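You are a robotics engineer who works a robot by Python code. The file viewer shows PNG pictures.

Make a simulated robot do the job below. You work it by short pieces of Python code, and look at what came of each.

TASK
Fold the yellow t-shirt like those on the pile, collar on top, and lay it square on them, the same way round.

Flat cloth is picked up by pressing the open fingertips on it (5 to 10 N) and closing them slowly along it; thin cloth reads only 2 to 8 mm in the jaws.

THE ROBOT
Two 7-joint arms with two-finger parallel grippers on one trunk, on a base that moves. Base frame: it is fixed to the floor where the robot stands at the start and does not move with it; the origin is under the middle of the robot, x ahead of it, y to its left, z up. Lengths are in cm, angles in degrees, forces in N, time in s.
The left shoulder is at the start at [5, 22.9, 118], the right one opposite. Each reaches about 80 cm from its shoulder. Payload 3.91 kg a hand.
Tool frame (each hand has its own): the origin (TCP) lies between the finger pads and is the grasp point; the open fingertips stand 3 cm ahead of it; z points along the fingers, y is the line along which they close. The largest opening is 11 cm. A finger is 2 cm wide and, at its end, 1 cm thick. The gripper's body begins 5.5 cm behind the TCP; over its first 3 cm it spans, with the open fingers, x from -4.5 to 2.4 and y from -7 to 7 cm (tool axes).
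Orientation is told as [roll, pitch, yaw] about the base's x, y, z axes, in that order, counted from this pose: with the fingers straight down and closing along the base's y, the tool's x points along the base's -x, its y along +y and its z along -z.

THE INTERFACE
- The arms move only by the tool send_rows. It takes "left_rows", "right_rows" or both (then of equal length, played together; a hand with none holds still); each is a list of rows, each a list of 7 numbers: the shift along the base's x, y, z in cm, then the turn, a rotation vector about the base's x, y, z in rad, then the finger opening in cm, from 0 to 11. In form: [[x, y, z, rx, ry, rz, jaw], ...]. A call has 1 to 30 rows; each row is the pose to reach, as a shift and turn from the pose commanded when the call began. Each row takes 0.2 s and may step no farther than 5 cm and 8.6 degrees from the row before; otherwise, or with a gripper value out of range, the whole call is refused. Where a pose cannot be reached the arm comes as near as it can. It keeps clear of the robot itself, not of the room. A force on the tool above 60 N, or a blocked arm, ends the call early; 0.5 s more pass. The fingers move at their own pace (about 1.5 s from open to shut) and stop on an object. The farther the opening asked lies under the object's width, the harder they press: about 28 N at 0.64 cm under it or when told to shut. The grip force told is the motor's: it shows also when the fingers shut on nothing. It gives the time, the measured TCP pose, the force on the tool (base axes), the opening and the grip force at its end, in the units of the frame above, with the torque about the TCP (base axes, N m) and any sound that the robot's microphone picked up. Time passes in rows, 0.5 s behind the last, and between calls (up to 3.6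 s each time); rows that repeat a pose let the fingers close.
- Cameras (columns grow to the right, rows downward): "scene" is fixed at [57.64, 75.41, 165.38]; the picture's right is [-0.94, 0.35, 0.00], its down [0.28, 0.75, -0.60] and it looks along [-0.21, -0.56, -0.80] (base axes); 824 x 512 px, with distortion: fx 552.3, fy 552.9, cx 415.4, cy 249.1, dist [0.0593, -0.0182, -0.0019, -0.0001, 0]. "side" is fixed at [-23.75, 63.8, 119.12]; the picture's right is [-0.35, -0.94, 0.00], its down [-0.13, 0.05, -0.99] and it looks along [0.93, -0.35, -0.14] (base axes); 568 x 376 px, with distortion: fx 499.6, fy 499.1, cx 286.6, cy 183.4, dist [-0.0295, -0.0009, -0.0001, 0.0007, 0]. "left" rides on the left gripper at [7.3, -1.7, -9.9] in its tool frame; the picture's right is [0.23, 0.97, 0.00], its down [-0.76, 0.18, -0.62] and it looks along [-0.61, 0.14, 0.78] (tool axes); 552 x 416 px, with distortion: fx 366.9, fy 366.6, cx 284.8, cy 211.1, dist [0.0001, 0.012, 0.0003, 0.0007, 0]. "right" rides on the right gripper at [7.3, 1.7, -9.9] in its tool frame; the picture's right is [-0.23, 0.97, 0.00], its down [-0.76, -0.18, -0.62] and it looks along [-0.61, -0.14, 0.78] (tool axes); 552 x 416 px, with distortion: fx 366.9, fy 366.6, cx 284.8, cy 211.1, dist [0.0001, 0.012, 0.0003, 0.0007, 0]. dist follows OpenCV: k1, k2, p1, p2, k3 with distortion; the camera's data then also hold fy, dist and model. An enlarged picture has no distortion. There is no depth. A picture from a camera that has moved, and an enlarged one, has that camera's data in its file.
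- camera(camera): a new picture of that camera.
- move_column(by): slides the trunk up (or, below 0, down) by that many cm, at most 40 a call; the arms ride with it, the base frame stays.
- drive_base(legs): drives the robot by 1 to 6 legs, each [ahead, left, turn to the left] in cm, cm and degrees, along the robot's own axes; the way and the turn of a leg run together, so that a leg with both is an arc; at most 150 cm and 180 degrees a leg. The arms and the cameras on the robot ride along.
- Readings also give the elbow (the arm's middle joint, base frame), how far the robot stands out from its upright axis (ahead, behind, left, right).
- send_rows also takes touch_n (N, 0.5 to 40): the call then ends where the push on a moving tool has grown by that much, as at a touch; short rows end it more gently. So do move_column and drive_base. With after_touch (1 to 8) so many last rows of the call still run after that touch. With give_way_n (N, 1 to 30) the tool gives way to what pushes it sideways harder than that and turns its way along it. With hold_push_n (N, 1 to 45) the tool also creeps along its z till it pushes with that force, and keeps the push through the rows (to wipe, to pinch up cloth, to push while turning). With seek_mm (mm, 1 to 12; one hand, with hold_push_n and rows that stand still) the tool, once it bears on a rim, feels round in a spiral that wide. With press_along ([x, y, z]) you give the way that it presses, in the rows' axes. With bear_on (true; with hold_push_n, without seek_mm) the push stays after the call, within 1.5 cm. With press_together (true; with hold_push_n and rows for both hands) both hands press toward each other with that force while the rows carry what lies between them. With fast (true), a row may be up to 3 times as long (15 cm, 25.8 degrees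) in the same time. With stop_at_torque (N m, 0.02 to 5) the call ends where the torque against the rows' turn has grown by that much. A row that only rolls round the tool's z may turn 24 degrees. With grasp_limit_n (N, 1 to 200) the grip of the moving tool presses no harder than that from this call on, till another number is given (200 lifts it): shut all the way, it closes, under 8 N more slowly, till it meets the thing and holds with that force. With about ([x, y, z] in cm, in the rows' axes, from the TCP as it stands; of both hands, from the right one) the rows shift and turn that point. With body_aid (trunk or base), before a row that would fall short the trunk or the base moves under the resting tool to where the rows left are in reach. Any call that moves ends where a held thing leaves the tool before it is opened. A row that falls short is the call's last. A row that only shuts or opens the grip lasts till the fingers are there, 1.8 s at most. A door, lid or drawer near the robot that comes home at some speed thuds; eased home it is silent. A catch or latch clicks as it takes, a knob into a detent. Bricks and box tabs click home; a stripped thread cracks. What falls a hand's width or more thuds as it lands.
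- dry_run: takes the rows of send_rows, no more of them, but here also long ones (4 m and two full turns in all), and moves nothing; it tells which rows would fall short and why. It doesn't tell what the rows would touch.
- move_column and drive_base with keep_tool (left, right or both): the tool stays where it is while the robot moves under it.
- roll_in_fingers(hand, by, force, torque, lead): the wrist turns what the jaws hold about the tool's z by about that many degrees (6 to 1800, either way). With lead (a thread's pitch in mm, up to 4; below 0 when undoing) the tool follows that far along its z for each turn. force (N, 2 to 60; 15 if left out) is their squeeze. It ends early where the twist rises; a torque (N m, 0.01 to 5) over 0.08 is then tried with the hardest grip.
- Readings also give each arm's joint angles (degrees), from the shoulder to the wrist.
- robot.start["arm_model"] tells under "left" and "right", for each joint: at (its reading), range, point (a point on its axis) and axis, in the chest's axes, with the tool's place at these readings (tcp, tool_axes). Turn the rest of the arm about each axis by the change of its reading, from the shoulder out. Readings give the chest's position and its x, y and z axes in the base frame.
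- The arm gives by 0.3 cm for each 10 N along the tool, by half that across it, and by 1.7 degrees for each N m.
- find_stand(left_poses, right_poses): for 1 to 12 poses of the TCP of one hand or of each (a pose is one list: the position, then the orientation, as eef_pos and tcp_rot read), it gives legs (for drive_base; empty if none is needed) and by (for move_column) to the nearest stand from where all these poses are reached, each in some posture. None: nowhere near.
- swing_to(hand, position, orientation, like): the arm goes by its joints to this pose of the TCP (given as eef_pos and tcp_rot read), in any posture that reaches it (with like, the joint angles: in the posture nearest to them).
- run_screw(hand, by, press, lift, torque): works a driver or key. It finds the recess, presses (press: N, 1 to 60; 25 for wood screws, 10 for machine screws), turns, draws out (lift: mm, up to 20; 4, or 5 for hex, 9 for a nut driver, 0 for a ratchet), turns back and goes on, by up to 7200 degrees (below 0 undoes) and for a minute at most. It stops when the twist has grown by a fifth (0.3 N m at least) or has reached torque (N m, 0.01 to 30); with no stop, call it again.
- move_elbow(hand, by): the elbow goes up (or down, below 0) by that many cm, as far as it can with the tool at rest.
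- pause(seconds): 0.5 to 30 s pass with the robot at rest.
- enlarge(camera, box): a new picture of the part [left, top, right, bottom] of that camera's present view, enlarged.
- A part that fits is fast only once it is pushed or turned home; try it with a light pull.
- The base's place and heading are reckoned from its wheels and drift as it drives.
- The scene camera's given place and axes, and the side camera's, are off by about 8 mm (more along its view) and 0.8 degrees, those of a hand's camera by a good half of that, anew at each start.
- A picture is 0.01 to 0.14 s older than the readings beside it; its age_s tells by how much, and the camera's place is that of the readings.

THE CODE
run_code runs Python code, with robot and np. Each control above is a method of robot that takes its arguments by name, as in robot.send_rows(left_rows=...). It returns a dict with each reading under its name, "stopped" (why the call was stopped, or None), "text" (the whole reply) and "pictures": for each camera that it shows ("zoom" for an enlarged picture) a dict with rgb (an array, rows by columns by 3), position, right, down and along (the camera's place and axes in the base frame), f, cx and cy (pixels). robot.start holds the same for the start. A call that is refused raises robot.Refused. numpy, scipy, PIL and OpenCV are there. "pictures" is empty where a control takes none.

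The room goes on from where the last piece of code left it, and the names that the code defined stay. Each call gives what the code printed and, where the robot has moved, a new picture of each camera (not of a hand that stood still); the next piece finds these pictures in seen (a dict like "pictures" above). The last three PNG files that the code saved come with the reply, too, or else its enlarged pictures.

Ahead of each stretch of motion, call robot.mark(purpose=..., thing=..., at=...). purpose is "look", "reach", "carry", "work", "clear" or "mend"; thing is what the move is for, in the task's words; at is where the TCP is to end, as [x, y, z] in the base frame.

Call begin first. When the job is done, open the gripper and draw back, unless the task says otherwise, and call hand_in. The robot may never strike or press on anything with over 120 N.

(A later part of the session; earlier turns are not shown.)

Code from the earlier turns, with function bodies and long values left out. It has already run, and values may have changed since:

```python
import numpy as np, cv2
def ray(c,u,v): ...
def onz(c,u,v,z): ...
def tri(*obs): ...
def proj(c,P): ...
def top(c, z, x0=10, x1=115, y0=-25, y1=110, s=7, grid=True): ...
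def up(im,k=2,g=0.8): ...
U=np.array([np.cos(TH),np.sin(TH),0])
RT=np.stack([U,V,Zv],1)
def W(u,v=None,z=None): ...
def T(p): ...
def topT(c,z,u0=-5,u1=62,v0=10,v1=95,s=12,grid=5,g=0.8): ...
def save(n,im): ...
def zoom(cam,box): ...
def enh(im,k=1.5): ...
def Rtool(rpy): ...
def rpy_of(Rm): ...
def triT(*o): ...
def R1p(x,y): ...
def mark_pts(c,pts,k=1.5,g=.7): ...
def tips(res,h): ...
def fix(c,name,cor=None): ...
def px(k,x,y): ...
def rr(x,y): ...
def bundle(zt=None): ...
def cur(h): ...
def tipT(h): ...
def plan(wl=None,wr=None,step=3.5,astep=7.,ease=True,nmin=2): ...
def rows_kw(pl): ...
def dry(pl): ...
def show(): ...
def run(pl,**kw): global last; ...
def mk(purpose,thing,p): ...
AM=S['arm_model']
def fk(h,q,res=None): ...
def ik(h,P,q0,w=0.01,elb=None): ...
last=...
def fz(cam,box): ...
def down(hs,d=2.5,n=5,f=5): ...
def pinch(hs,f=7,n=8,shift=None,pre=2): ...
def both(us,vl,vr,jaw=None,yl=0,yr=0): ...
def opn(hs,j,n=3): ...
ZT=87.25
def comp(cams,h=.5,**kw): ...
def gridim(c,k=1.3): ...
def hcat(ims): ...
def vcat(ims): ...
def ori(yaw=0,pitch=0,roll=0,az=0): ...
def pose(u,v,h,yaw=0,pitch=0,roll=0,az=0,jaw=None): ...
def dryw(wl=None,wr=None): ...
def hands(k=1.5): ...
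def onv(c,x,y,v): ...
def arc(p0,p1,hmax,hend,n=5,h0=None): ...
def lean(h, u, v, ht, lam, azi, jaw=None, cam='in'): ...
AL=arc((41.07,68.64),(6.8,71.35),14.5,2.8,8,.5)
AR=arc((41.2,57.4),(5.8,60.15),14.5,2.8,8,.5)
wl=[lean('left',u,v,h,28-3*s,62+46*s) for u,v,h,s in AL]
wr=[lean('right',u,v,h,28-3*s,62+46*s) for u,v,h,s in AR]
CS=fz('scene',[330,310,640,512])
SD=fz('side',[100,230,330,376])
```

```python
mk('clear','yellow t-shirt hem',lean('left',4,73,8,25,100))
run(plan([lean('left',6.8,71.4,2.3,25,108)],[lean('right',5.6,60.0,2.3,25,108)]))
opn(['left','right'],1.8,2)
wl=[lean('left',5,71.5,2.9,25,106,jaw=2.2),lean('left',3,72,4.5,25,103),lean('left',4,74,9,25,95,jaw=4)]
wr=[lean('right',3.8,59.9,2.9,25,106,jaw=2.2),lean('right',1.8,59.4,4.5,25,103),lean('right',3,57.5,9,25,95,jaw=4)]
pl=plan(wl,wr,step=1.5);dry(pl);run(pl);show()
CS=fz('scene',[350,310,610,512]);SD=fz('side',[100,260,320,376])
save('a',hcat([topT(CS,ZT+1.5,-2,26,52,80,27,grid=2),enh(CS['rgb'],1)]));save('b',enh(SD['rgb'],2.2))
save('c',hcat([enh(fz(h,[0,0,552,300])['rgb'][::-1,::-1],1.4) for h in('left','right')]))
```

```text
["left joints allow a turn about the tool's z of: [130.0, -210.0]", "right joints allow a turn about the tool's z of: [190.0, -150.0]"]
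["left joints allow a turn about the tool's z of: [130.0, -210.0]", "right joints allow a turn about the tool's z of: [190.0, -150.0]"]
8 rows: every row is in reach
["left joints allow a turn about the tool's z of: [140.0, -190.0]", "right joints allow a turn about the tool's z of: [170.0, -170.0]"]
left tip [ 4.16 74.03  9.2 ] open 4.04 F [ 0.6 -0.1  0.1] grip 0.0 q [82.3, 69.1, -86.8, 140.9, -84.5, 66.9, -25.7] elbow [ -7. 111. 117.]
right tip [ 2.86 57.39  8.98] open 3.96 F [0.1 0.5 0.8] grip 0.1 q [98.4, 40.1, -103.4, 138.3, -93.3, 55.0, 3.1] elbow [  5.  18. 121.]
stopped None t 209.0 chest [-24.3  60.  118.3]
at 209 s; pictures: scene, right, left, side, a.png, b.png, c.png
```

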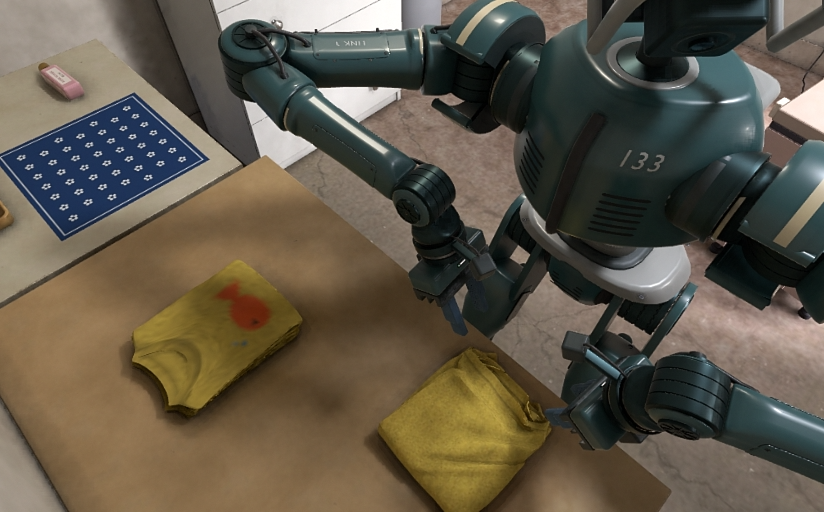

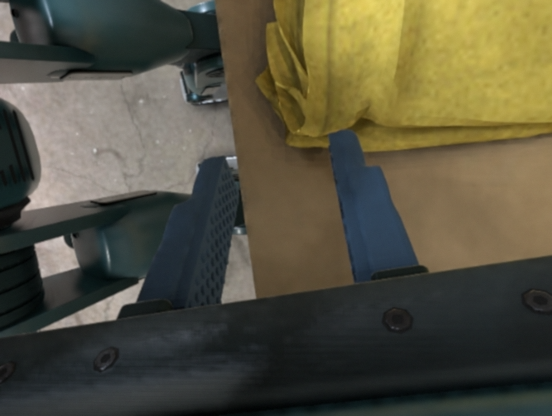

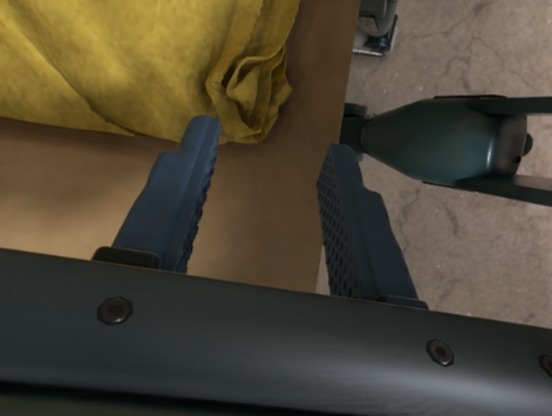

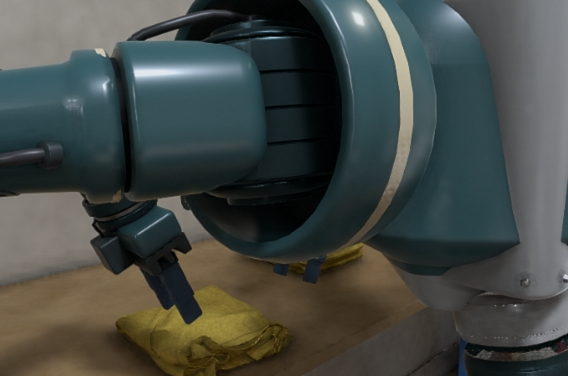

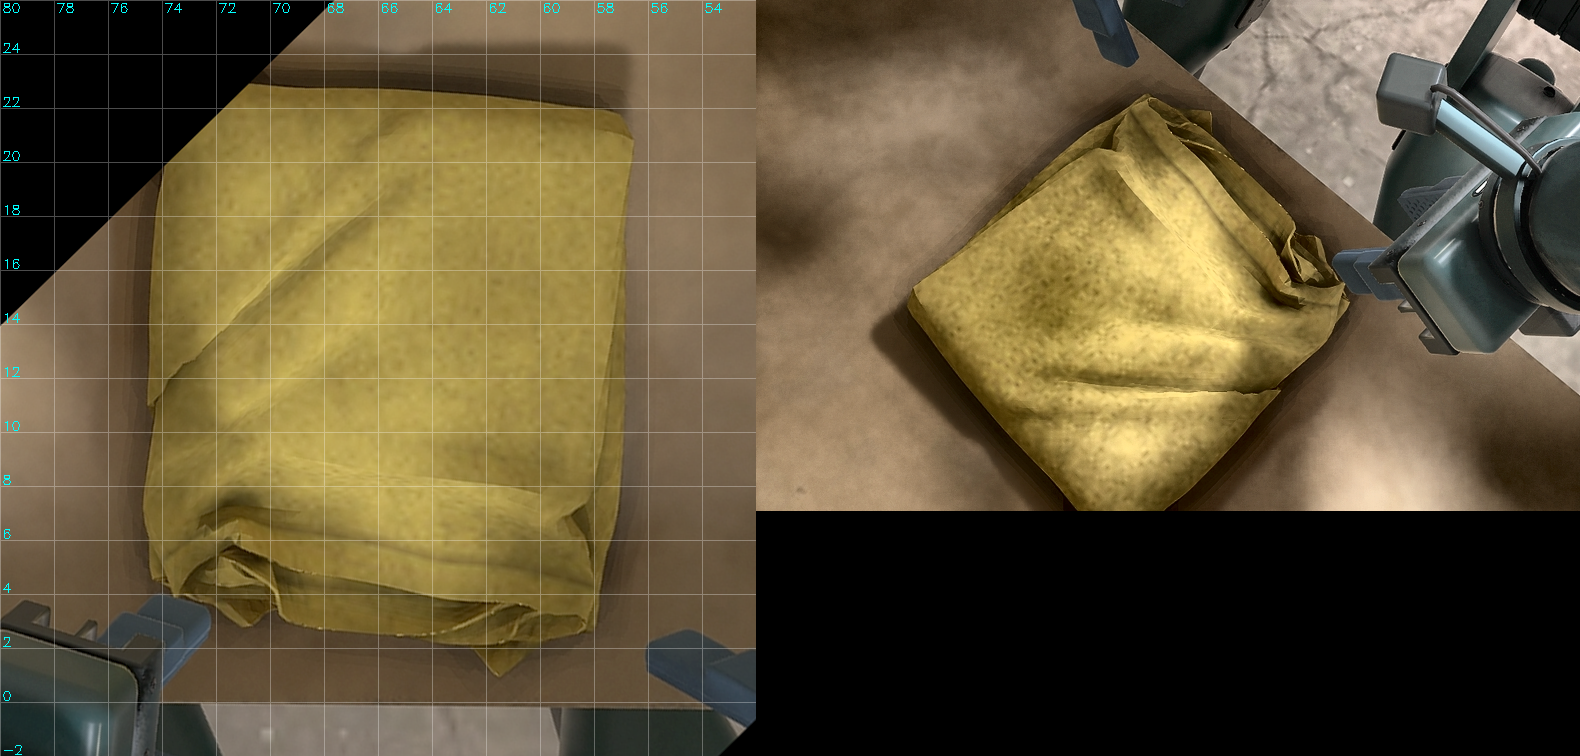

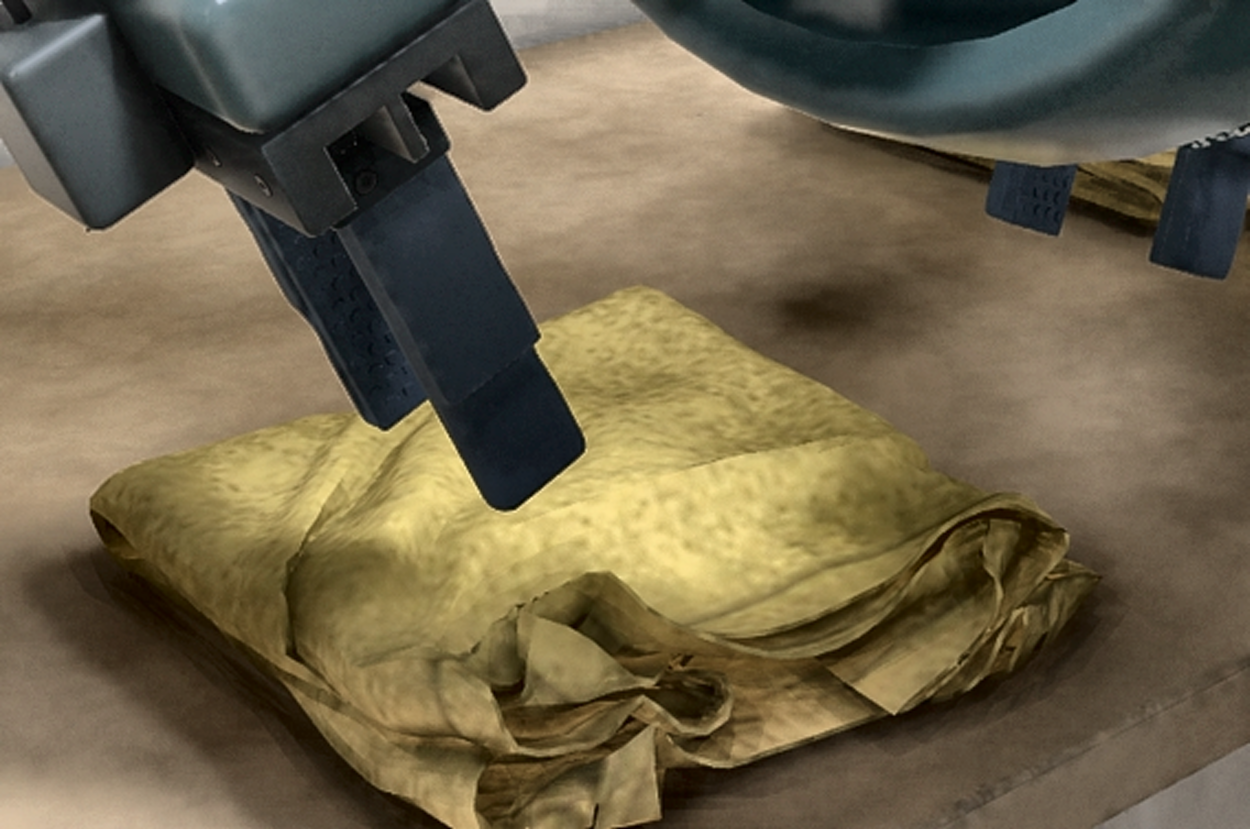

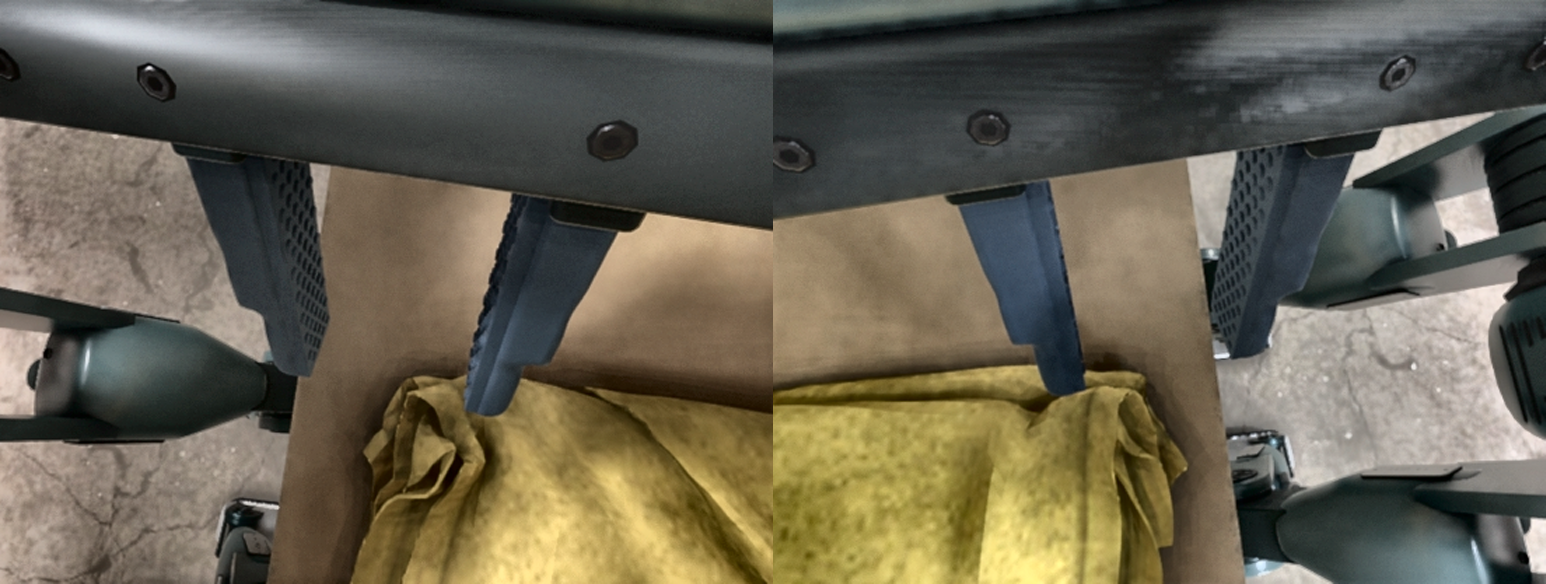

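```python
LC=fz('left',[0,0,552,416]);RC=fz('right',[0,0,552,416])
save('a',hcat([topT(LC,ZT,-6,12,64,86,34,grid=1),topT(RC,ZT,-6,12,46,68,34,grid=1)]))
wl=[lean('left',10.3,71.8,4,22,90),lean('left',10.3,71.8,.6,22,90),lean('left',2.4,71.8,.6,22,90)]
wr=[lean('right',9.2,60,4,22,90),lean('right',9.2,60,.6,22,90),lean('right',2.4,60,.6,22,90)]
dry(plan(wl,wr,step=2))
```

```text
11 rows: every row is in reach
at 209 s; pictures: scene, side, a.png
```

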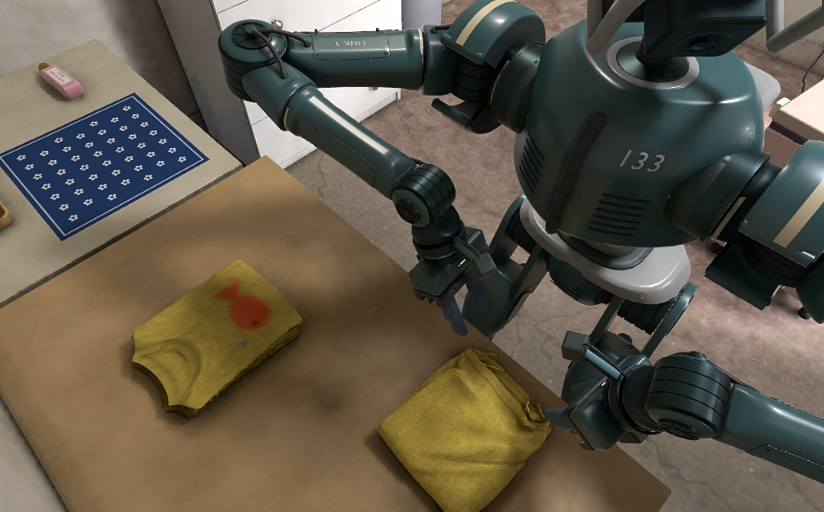

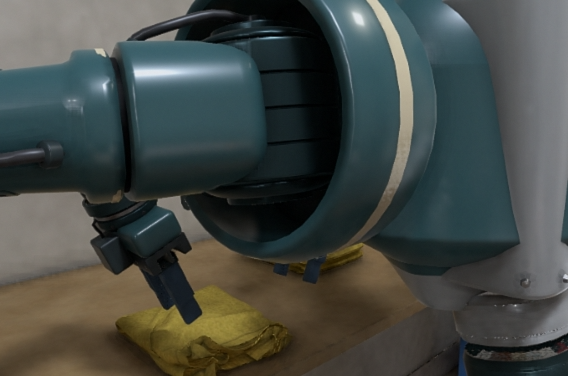

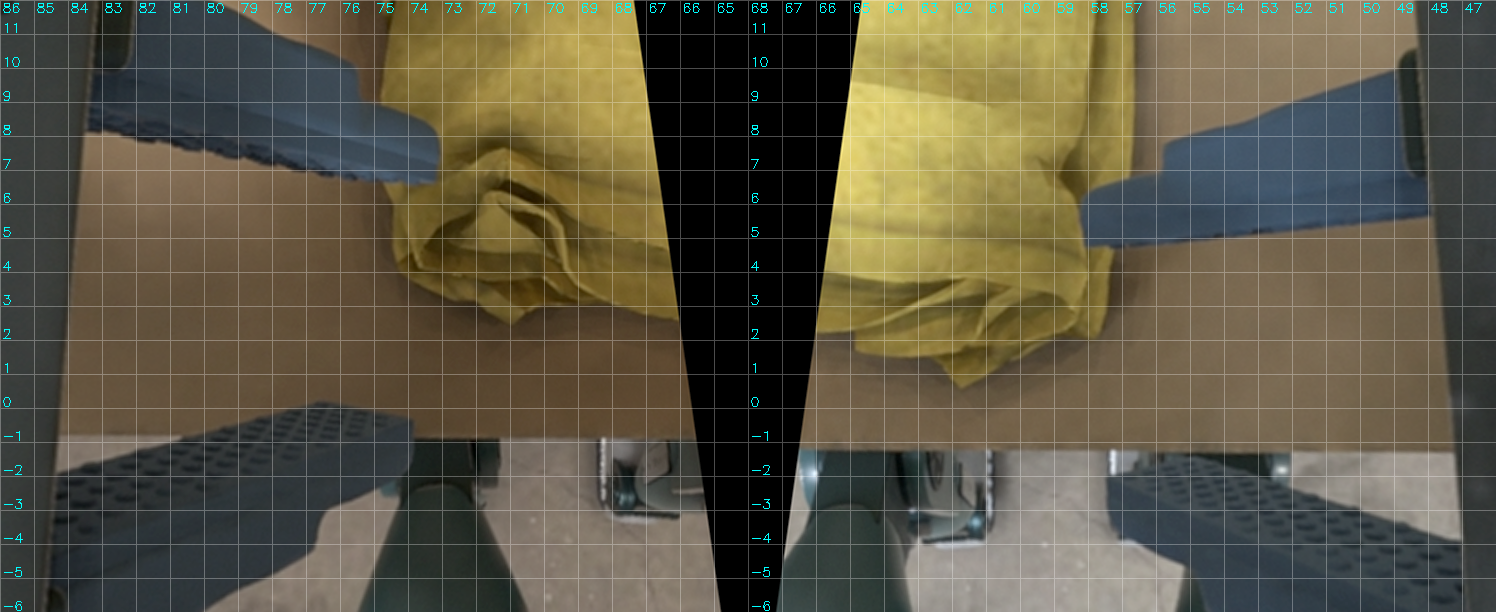

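```python
wl=[lean('left',10.6,72,5,22,90),lean('left',10.8,71.8,1.0,22,90)]
wr=[lean('right',9.5,59.6,5,22,90),lean('right',9.7,59.9,1.0,22,90)]
mk('reach','folded yellow t-shirt',wl[-1])
run(plan(wl,wr,step=2.2));show()
pl={h:np.array([[0,0,0,0,0,0,4]]*3+[[*(-U*d*(i+1)/6),0,0,0,4] for i in range(6)],float) for h,d in(('left',8.3),('right',7.3))}
mk('work','folded yellow t-shirt: slide it to the table edge',lean('left',2.5,71.8,.7,22,90))
run(pl,hold_push_n=3,press_along=[0,0,-1]);show()
CS=fz('scene',[380,290,640,500]);SD=fz('side',[120,270,360,376])
save('a',topT(CS,ZT+1.2,-8,20,52,80,27,grid=2));save('b',enh(SD['rgb'],2.2))
```

```text
["left joints allow a turn about the tool's z of: [150.0, -190.0]", "right joints allow a turn about the tool's z of: [170.0, -170.0]"]
left tip [10.84 71.9   1.04] open 3.95 F [1.5 0.8 5.5] grip 0.2 q [74.5, 55.8, -92.8, 124.8, -97.8, 61.7, -22.6] elbow [ -1. 108. 113.]
right tip [ 9.83 59.86  1.04] open 3.96 F [-0.2 -0.8  4.1] grip 0.1 q [90.1, 30.3, -109.7, 120.1, -100.6, 51.0, 1.8] elbow [  8.  23. 118.]
stopped None t 211.0 chest [-24.4  59.9 118.4]
["left joints allow a turn about the tool's z of: [170.0, -180.0]", "right joints allow a turn about the tool's z of: [190.0, -270.0]"]
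left tip [ 2.55 71.85  1.  ] open 3.97 F [ 1.2 -0.2  3.8] grip 0.1 q [70.3, 61.7, -94.5, 141.3, -109.4, 62.1, -10.0] elbow [ -4. 109. 113.]
right tip [ 2.55 59.83  1.08] open 3.96 F [0.8 0.6 2.8] grip 0.1 q [87.6, 29.7, -110.2, 133.1, -113.8, 55.0, 19.2] elbow [  9.  24. 116.]
stopped None t 213.3 chest [-24.3  59.9 118.4]
at 213 s; pictures: scene, right, left, side, a.png, b.png
```

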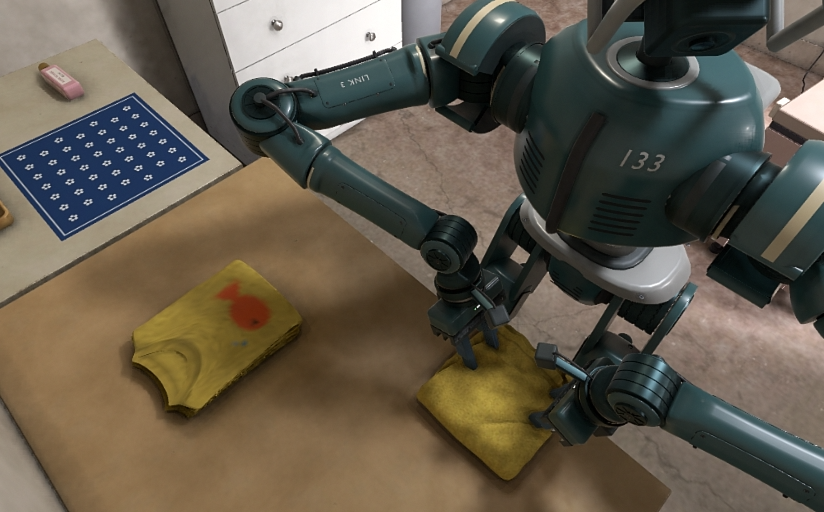

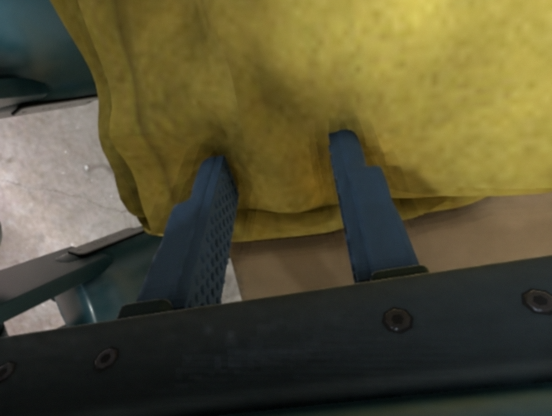

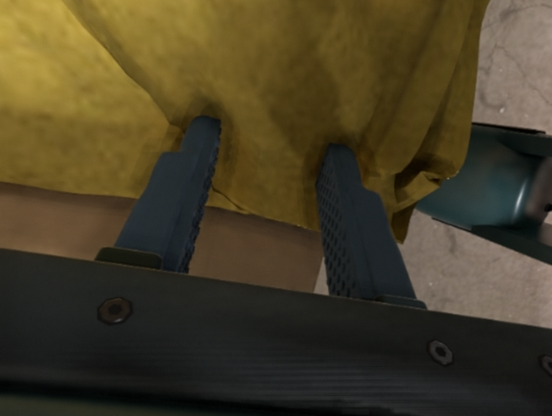

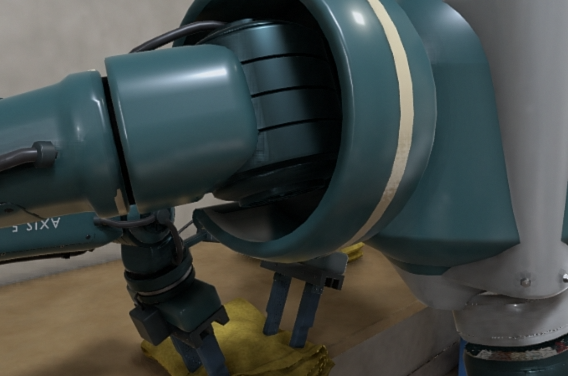

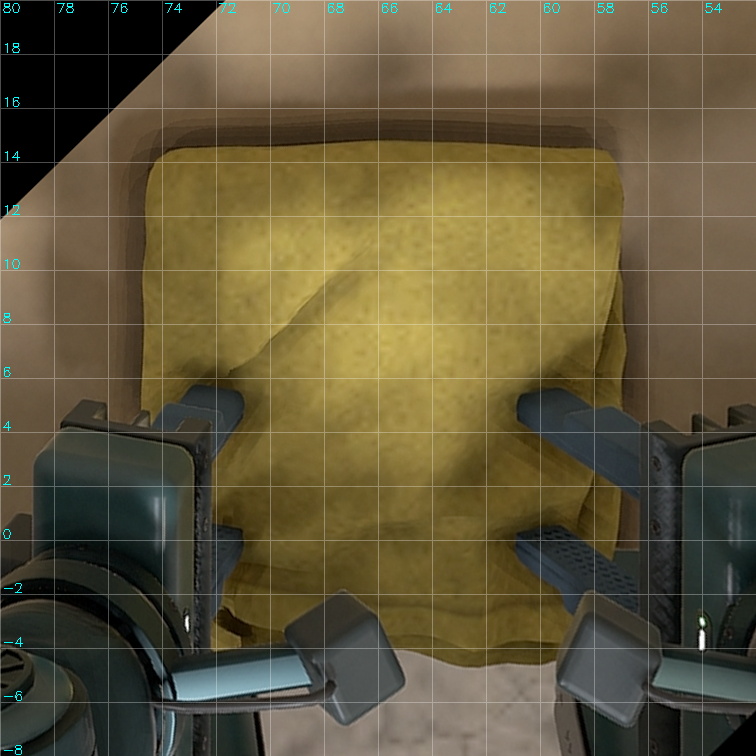

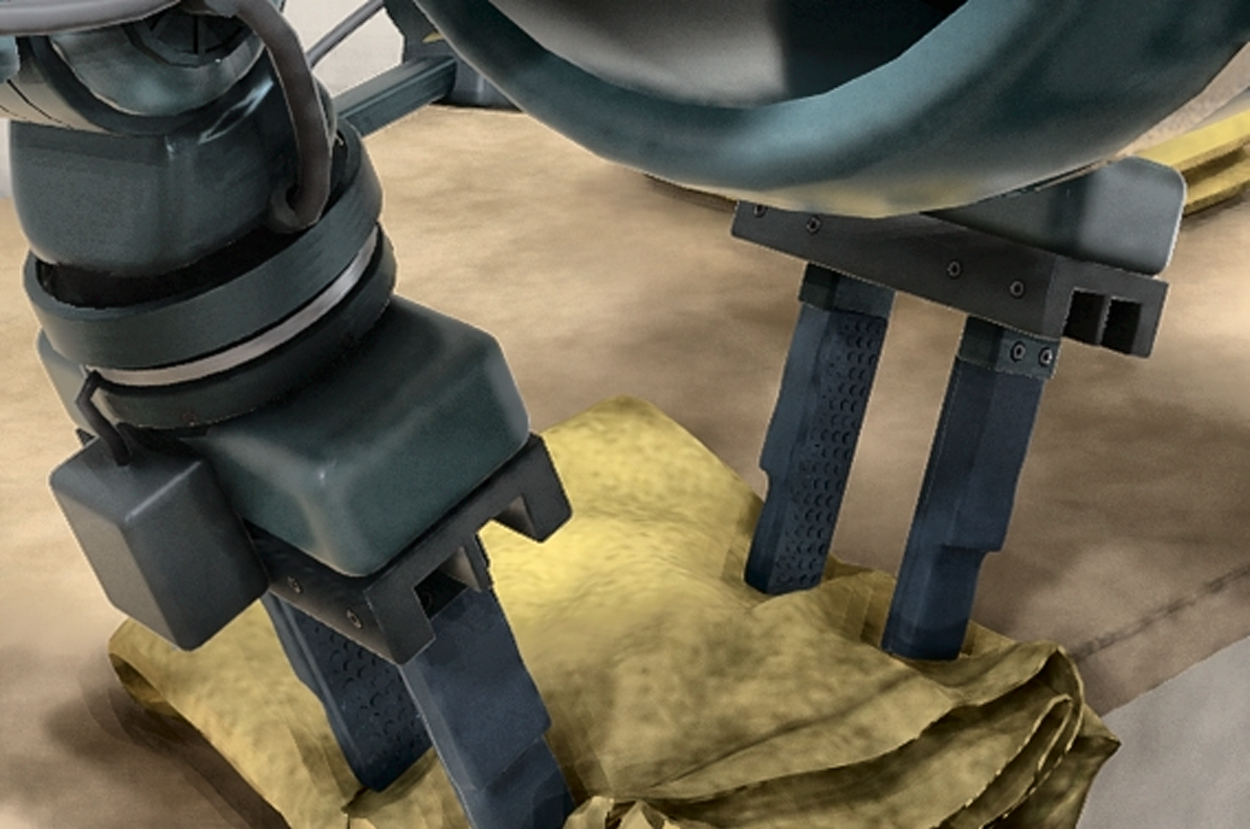

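```python
def edge(h,u,v,ht,p,jaw=None,lam=24):
    s=1 if h=='left' else -1
    return pose(u,v,ht,yaw=90*s,roll=-lam*s,pitch=p,jaw=jaw)
for back in (16,22,28):
    print('back',back)
    for h,v in(('left',72),('right',59.6)):
        q=np.array(last[h+'_joint angles'])
        for u,vv,ht,p in[(2.5-back,v+5.8,6,0),(-14,v+3,4,25),(-11,v,2,50),(-8,v,.8,72),(-1.8,v,.8,72),(0,v,12,45),(2,v,26,10)]:
            q,e,el=ik(h,edge(h,u+back,vv-5.8,ht,p),q,w=.03)
            print(h,p,q,e,el)
```

```text
back 16
left 0 [ 75.9  64.6 -88.7 144.  -97.9  64.6 -11.8] 0.14 [ -5. 110. 115.]
left 25 [  54.6   54.   -85.3  144.  -141.1   67.1   -4.4] 5.99 [ -3. 107. 107.]
left 50 [ -49.   -23.   -14.2  144.  -164.    55.5 -123.9] 2.69 [-39.  70.  98.]
left 72 [ -47.4   -4.5  -16.5  135.9 -150.4   23.8 -129.6] 0.0 [-41.  80.  96.]
left 72 [ -34.1   -9.7  -12.5  130.6 -153.    32.8 -126.2] 0.0 [-35.  77.  92.]
left 45 [  13.     9.3  -25.2  143.3 -164.    99.4  -60.3] 0.01 [-11.  87.  89.]
left 10 [ 70.   21.9 -34.1 111.4 -98.  115.  -16.9] 0.0 [  9.  93. 110.]
right 0 [  93.2   33.4 -105.   136.9 -104.8   55.8   16.7] 0.0 [  8.  22. 119.]
right 25 [  80.6   31.  -110.1  144.  -146.3   72.5   27.7] 3.57 [  8.  23. 113.]
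right 50 [ 103.5  -14.1 -147.   144.  -164.    94.2   81.8] 4.72 [ 10.  46. 124.]
right 72 [  96.1  -17.7 -147.   140.1 -164.   115.    73.9] 7.63 [ 10.  48. 120.]
right 72 [ 102.7  -13.2 -147.   134.5 -164.   102.7   72. ] 8.6 [ 10.  45. 123.]
right 45 [ 131.4   25.1 -144.9  143.4 -164.    47.6   56.1] 0.0 [  3.  25. 136.]
right 10 [118.7  42.5 -96.2 111.5 -65.7  68.8 -23.1] 0.0 [  2.  18. 130.]
back 22
left 0 [ 75.9  64.6 -88.7 144.  -97.9  64.6 -11.8] 0.14 [ -5. 110. 115.]
left 25 [  64.5   57.   -89.1  144.  -137.7   63.9   -3.1] 1.2 [ -3. 108. 110.]
left 50 [ -32.5  -23.    -7.6  142.2 -164.    68.7 -118. ] 1.92 [-33.  70.  93.]
left 72 [ -34.9  -11.3  -11.8  130.8 -151.3   33.4 -129.2] 0.0 [-35.  76.  92.]
left 72 [ -21.8  -14.1   -8.   123.2 -153.4   38.8 -126.4] 0.0 [-29.  75.  90.]
left 45 [  17.3    1.4  -18.3  131.7 -164.    97.5  -70.5] 0.01 [-8. 83. 89.]
left 10 [  71.    17.7  -33.    97.7 -105.6  115.   -28.8] 0.0 [  9.  91. 110.]
right 0 [  93.2   33.4 -105.   136.9 -104.8   55.8   16.7] 0.0 [  8.  22. 119.]
right 25 [  86.5   38.5 -110.7  142.5 -142.9   64.1   22.1] 0.0 [  6.  19. 116.]
right 50 [ -32.7  -23.    -7.6  142.3 -164.    68.5 -117.9] 1.96 [-33.  49.  93.]
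right 72 [ -35.1  -11.3  -11.8  130.9 -151.6   33.2 -129. ] 0.0 [-35.  44.  92.]
right 72 [ -21.9  -14.1   -8.   123.3 -153.6   38.6 -126.2] 0.0 [-29.  45.  90.]
right 45 [  17.3    1.7  -18.4  131.8 -164.    97.4  -70.1] 0.01 [-8. 37. 89.]
right 10 [  71.    17.9  -33.    97.8 -105.5  115.   -28.5] 0.0 [ 10.  29. 110.]
back 28
left 0 [ 75.9  64.6 -88.7 144.  -97.9  64.6 -11.8] 0.14 [ -5. 110. 115.]
left 25 [  70.3   55.5  -89.9  135.5 -130.8   59.1   -8.5] 0.0 [ -1. 107. 112.]
left 50 [  -6.2   14.1  -21.5  133.4 -164.    67.6  -72.6] 1.79 [-21.  90.  88.]
left 72 [ -19.5   -1.1  -15.4  123.5 -164.    33.6 -104.9] 0.0 [-28.  82.  89.]
left 72 [  -7.6   -1.8  -13.6  114.  -162.    35.8 -104.1] 0.0 [-22.  81.  87.]
left 45 [  23.6   -3.   -13.5  119.1 -164.    93.9  -77. ] 0.0 [-5. 81. 91.]
left 10 [  73.1   11.3  -29.4   81.7 -115.5  115.   -41.6] 0.0 [ 10.  88. 111.]
right 0 [  93.2   33.4 -105.   136.9 -104.8   55.8   16.7] 0.0 [  8.  22. 119.]
right 25 [  89.9   39.3 -110.2  132.1 -134.6   55.1   12.7] 0.0 [  6.  19. 118.]
right 50 [  -6.4   13.9  -21.1  133.5 -164.    67.7  -72.8] 1.85 [-21.  30.  88.]
right 72 [ -19.7   -1.5  -15.1  123.6 -164.    33.6 -105.3] 0.0 [-28.  38.  89.]
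right 72 [  -7.8   -2.2  -13.3  114.1 -162.    35.8 -104.5] 0.0 [-22.  39.  87.]
right 45 [  23.6   -2.8  -13.6  119.3 -164.    93.9  -76.7] 0.0 [-5. 39. 91.]
right 10 [  73.1   11.5  -29.4   81.9 -115.4  115.   -41.4] 0.0 [ 11.  32. 111.]
at 213 s; pictures: none, as the robot has not moved
```

```python
def margin(h,q):
    lo,hi=np.array(AM[h]['range']).T;return np.minimum(q-lo,hi-q).min().round(0)
for back in (20,26,32):
  for dz in (0,8,15):
    for pm in (55,68):
        h='left';v=72;q=np.array(last[h+'_joint angles']);out=[]
        for u,vv,ht,p,z in[(2.5-back,v+5.8,6,0,0),(-16,v+3,4-dz*.5,20,dz),(-11,v,1.5,45,dz),(-8,v,.8,pm,dz),(-1.8,v,.8,pm,dz),(0,v,12,40,dz),(2,v,26,10,0)]:
            q,e,el=ik(h,edge(h,u+back,vv-5.8,ht+z,p),q,w=.03);out.append((e,margin(h,q)))
            if u==-1.8: qq=q;ee=el
        print(back,dz,pm,'err',max(o[0] for o in out),'margins',[int(o[1]) for o in out],qq,ee)
```

```text
20 0 55 err 3.35 margins [0, 0, 0, 0, 0, 0, 0] [ -19.   -23.    -3.8  130.  -164.    64.3 -118.5] [-27.  71.  91.]
20 0 68 err 3.35 margins [0, 0, 0, 9, 6, 0, 0] [ -25.   -16.9   -8.   127.5 -156.8   44.2 -125. ] [-30.  74.  91.]
20 8 55 err 4.86 margins [0, 0, 0, 0, 0, 11, 0] [  20.9   36.9  -42.9  139.1 -164.    71.3  -39.1] [ -9. 100.  95.]
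20 8 68 err 4.86 margins [0, 0, 0, 0, 0, 0, 0] [ -20.5  -23.    -8.9  138.6 -164.    60.2 -121.2] [-27.  70.  91.]
20 15 55 err 6.02 margins [0, 0, 0, 0, 0, 15, 21] [  68.    48.8  -78.2  143.8 -155.6   73.    -5.9] [  1. 105. 111.]
20 15 68 err 6.21 margins [0, 0, 0, 0, 0, 0, 0] [  -2.1   -2.   -13.2  144.  -164.    73.6  -91.9] [-19.  81.  87.]
26 0 55 err 1.27 margins [0, 4, 0, 0, 0, 0, 0] [  -2.2    1.1  -14.4  119.9 -164.    60.6  -89.2] [-19.  83.  87.]
26 0 68 err 1.27 margins [0, 4, 0, 0, 1, 0, 0] [ -10.8   -6.2  -11.4  118.5 -162.7   42.8 -106.7] [-23.  79.  88.]
26 8 55 err 1.46 margins [0, 1, 0, 0, 1, 21, 0] [  28.1   34.5  -45.3  128.4 -163.    66.5  -39.3] [-6. 99. 96.]
26 8 68 err 0.76 margins [0, 1, 0, 0, 0, 0, 0] [  -7.   -23.    -3.9  128.5 -164.    62.1 -119.3] [-21.  71.  90.]
26 15 55 err 1.02 margins [0, 1, 0, 0, 12, 27, 26] [  78.6   48.3  -86.3  132.1 -151.2   61.5   -5.7] [  2. 105. 114.]
26 15 68 err 2.88 margins [0, 1, 0, 0, 0, 2, 0] [  19.4   23.4  -28.6  134.2 -164.    68.4  -59.7] [-8. 94. 92.]
32 0 55 err 0.96 margins [0, 15, 0, 0, 0, 7, 0] [   9.8    5.3  -18.8  108.7 -164.    58.   -81.4] [-12.  85.  88.]
32 0 68 err 0.14 margins [0, 15, 0, 0, 2, 0, 0] [   0.9   -4.   -11.4  107.8 -161.9   42.3 -102.8] [-17.  80.  87.]
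32 8 55 err 0.14 margins [0, 14, 12, 0, 7, 37, 19] [  57.1   42.5  -72.6  116.2 -157.4   53.   -20.4] [  1. 102. 106.]
32 8 68 err 0.76 margins [0, 14, 12, 0, 0, 0, 0] [   5.5  -13.1   -5.8  117.1 -164.    59.  -107.4] [-14.  76.  89.]
32 15 55 err 0.14 margins [0, 13, 9, 12, 18, 40, 26] [  79.6   45.1  -85.6  119.5 -146.4   54.   -12.4] [  4. 103. 114.]
32 15 68 err 1.66 margins [0, 13, 9, 0, 0, 14, 1] [  30.1   26.3  -35.5  122.5 -164.    61.9  -53.4] [-4. 96. 95.]
at 213 s; pictures: none, as the robot has not moved
```

```python
mk('reach','folded yellow t-shirt: its overhanging collar end',edge('left',-8,72,4,55))
run(plan([edge('left',3,71.9,3.5,0,lam=22),edge('left',5.5,72.5,8,0,jaw=6)],[edge('right',3,59.8,3.5,0,lam=22),edge('right',5.5,59.2,8,0,jaw=6)],step=2.5))
last=robot.drive_base(legs=[[-30,5.8,0]]);print(last['stopped'])
last=robot.move_column(by=-14);show();print(last['robot x, y, heading'])
CS=fz('scene',[380,290,640,500]);save('a',topT(CS,ZT+1.2,-8,20,52,80,27,grid=2))
```

```text
["left joints allow a turn about the tool's z of: [150.0, -180.0]", "right joints allow a turn about the tool's z of: [160.0, -180.0]"]
None
left tip [-25.3   78.11  -5.9 ] open 6.02 F [ 0.4  0.1 -0.5] grip 0.2 q [78.0, 64.1, -84.9, 139.1, -90.6, 67.2, -16.8] elbow [-35. 116. 102.]
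right tip [-25.21  64.88  -6.01] open 5.99 F [0.7 0.1 0.7] grip 0.1 q [94.8, 35.1, -102.1, 132.8, -97.3, 57.0, 9.3] elbow [-23.  27. 106.]
stopped None t 219.4 chest [-54.9  65.5 104.6]
[-20.03, 24.31, 24.6]
at 219 s; pictures: scene, right, left, side, a.png
```

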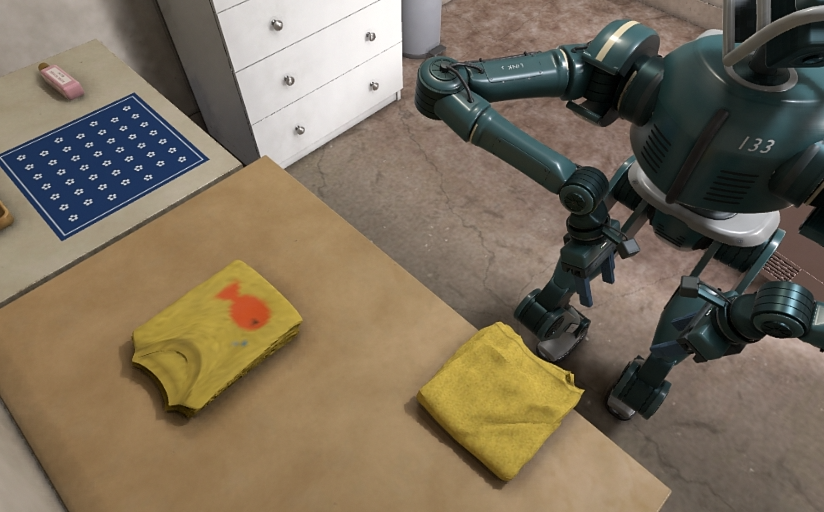

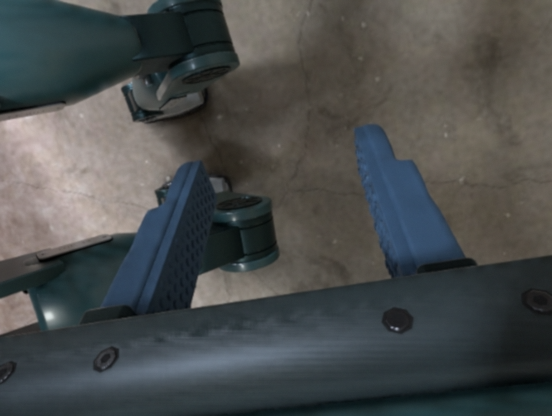

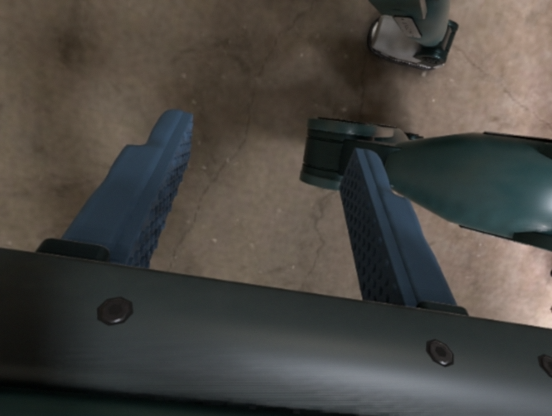

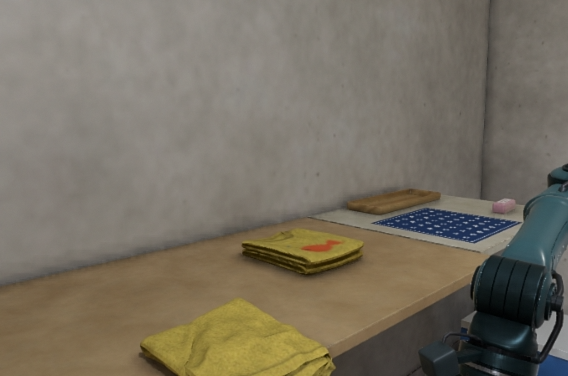

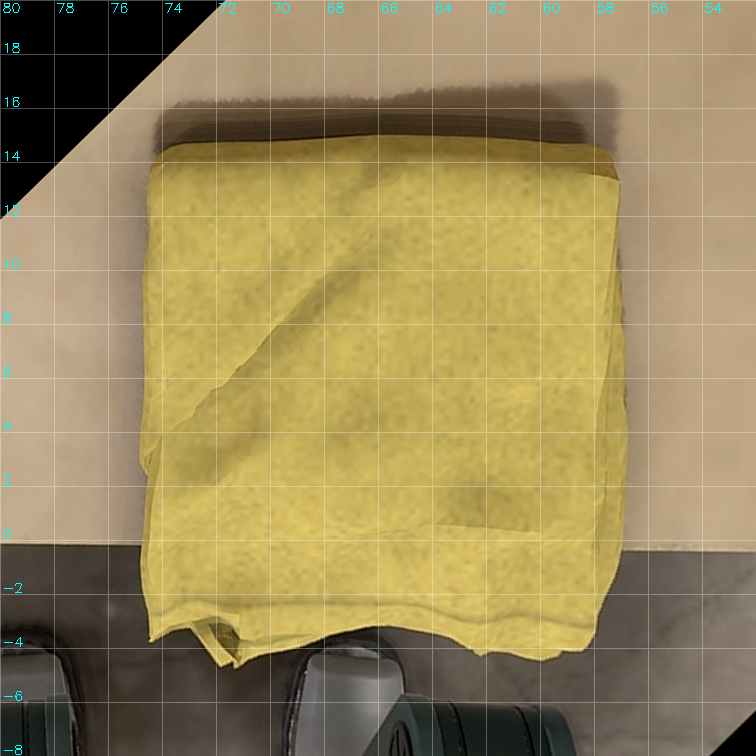

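```python
show()
```

```text
left tip [-25.3   78.11  -5.9 ] open 6.02 F [ 0.4  0.1 -0.5] grip 0.2 q [78.0, 64.1, -84.9, 139.1, -90.6, 67.2, -16.8] elbow [-35. 116. 102.]
right tip [-25.21  64.88  -6.01] open 5.99 F [0.7 0.1 0.7] grip 0.1 q [94.8, 35.1, -102.1, 132.8, -97.3, 57.0, 9.3] elbow [-23.  27. 106.]
stopped None t 219.4 chest [-54.9  65.5 104.6]
at 219 s; pictures: none, as the robot has not moved
```

```python
cs={n:fix(robot.camera(camera=n)['pictures'][n],n) for n in ('scene','side','left','right')}
save('a',hcat([cs['left']['rgb'][::-1,::-1],cs['right']['rgb'][::-1,::-1]]))
save('b',cs['side']['rgb'])
save('c',cs['scene']['rgb'])
for n in cs: print(n,T(cs[n]['position']).round(1), (RT.T@np.array(cs[n]['along'])).round(2))
```

```text
scene [ 37.6  79.4 166. ] [-0.44 -0.42 -0.8 ]
side [-41.8 103.3 118.7] [ 0.7  -0.7  -0.15]
left [-24.2  76.9  95.5] [-0.14  0.24 -0.96]
right [-23.6  66.7  95.8] [-0.13 -0.24 -0.96]
at 219 s; pictures: a.png, b.png, c.png
```

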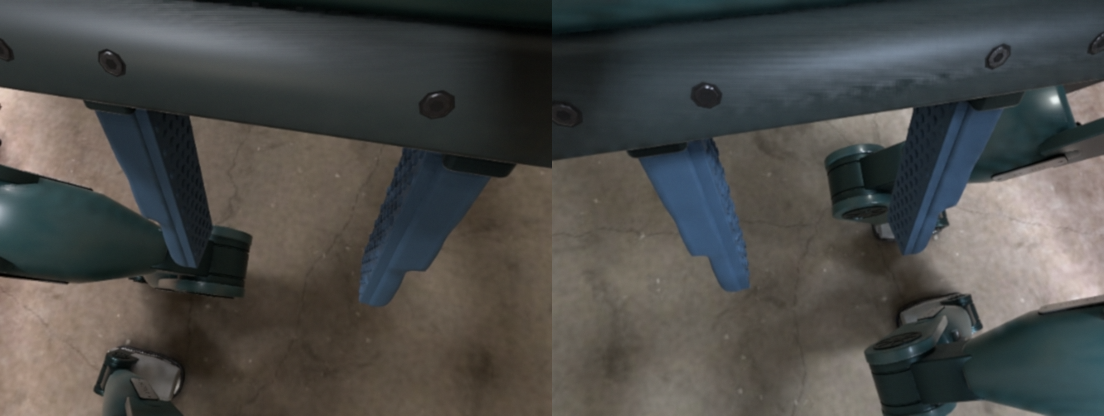

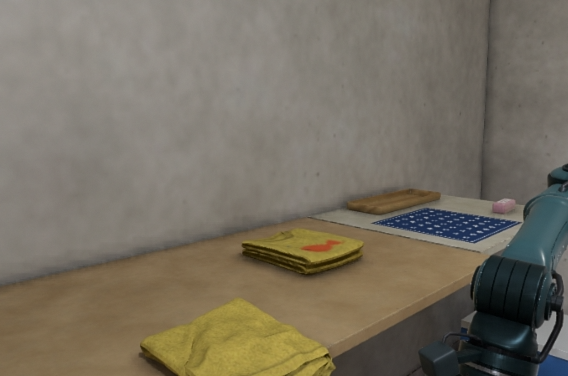

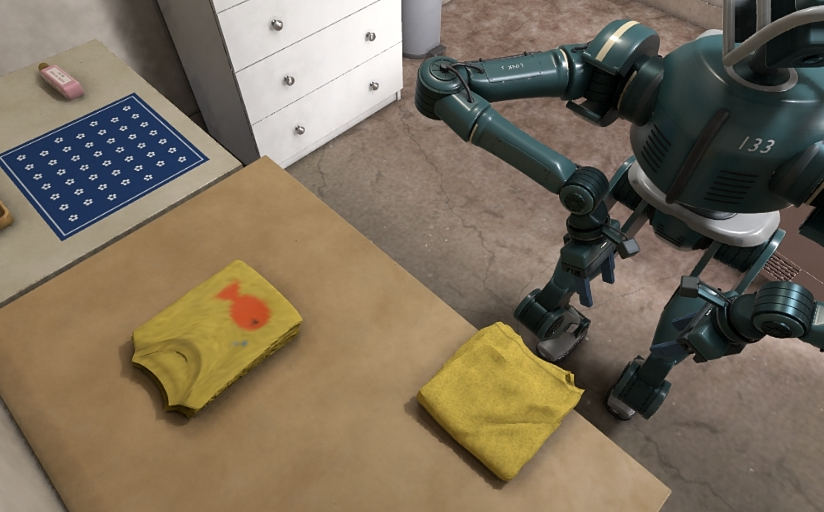

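```python
def tips(h):
    p,Rm,j=cur(h);o=last[h+'_gripper_opening'] if h+'_gripper_opening' in last else j
    return [p+3*Rm[:,2]+s*(j/2+.5)*Rm[:,1] for s in(-1,1)]
ims=[]
for box in([545,220,665,310],[625,270,745,360]):
    c=fz('scene',box);im=enh(c['rgb'],1.0).copy()
    for h in('left','right'):
        for q in proj(c,tips(h)): cv2.circle(im,(int(q[0]),int(q[1])),4,(255,0,0),-1)
    ims.append(im)
save('a',hcat(ims))
c=fz('scene',[400,300,620,500]);save('b',c['rgb'])
c=fz('side',[220,300,360,376]);save('c',c['rgb'])
print(last.keys())
```

```text
dict_keys(['stopped', 'text', 'time', 'left_eef_pos', 'left_tcp_rot', 'left_ft_force', 'left_moment', 'left_opening', 'left_grasp_force', 'left_joint angles', 'left_elbow', 'right_eef_pos', 'right_tcp_rot', 'right_ft_force', 'right_moment', 'right_opening', 'right_grasp_force', 'right_joint angles', 'right_elbow', 'trunk travel left (down, up)', 'robot x, y, heading', 'stands out', 'chest position', 'chest axes', 'pictures'])
at 219 s; pictures: a.png, b.png, c.png
```

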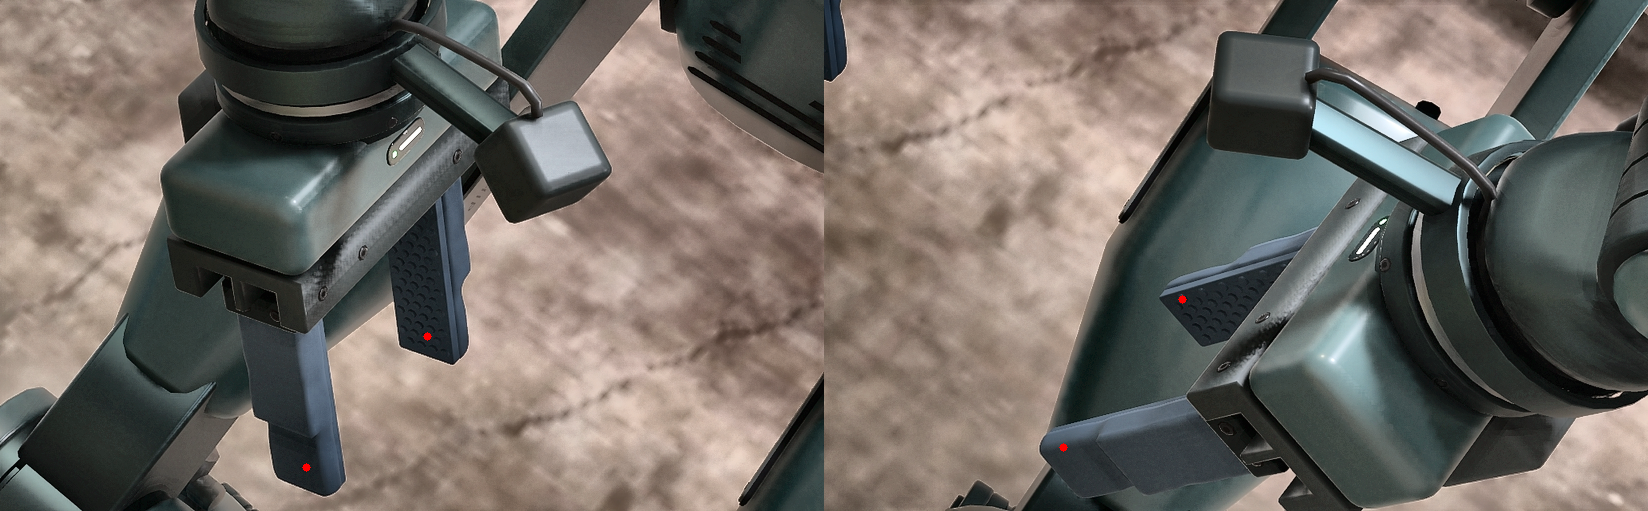

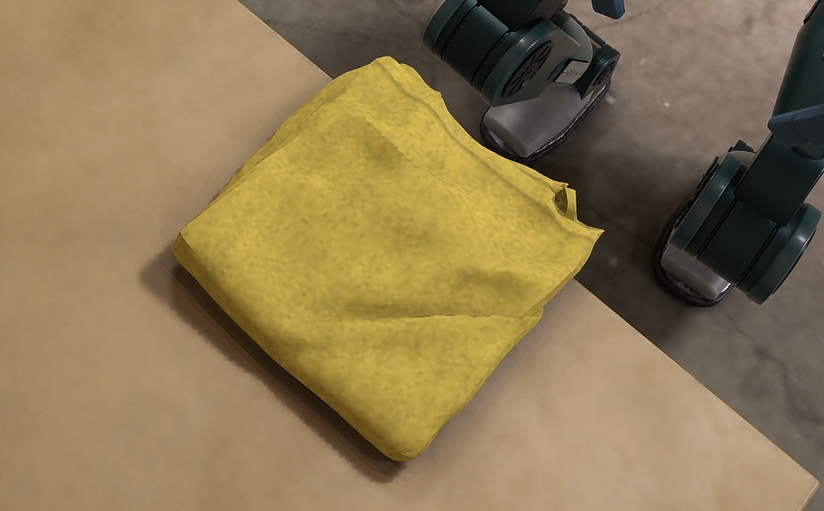

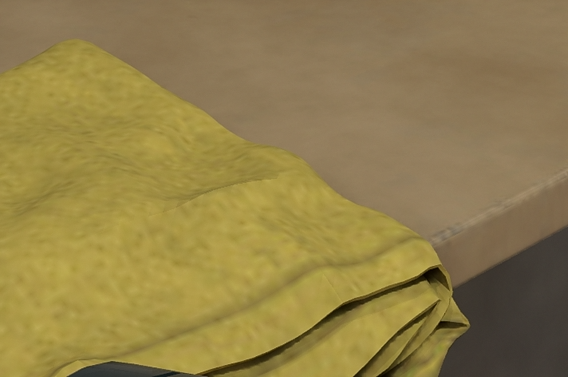

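```python
VL,VR=72.1,59.5
for pm in (55,62,70):
    wl=[edge('left',-17,75.5,-3.5,20,8,lam=23),edge('left',-11.5,73.2,-1,45,9),edge('left',-8,VL,0,pm,9),edge('left',-1.8,VL,0.3,pm,9)]
    wr=[edge('right',-17,62.6,-3.5,20,8,lam=23),edge('right',-11.5,60.5,-1,45,9),edge('right',-8,VR,0,pm,9),edge('right',-1.8,VR,0.3,pm,9)]
    print(pm);dry(plan(wl,wr))
```

```text
55
11 rows: every row is in reach
62
12 rows: left hand would fall short: row 10 (row 10: joint 5 at its end (1 is at the shoulder); short by 1.0 cm and 2.0 degrees; another posture of the arm reaches the last pose; with body_aid the robot looks for a place from which the rows are in reach)
right hand would fall short: row 9, 10 (row 9: joint 5 at its end (1 is at the shoulder); short by 0.4 cm and 3.0 degrees; another posture of the arm reaches the last pose; with body_aid the robot looks for a place from which the rows are in reach)
70
14 rows: left hand would fall short: row 10, 11, 12, 13, 14 (row 10: joint 5 at its end (1 is at the shoulder); short by 0.4 cm and 6.0 degrees; another posture of the arm reaches the last pose; with body_aid the robot looks for a place from which the rows are in reach)
right hand would fall short: row 10, 11, 12, 13, 14 (row 10: joint 5 at its end (1 is at the shoulder); short by 0.5 cm and 7.0 degrees; another posture of the arm reaches the last pose; with body_aid the robot looks for a place from which the rows are in reach)
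at 219 s; pictures: scene, side
```

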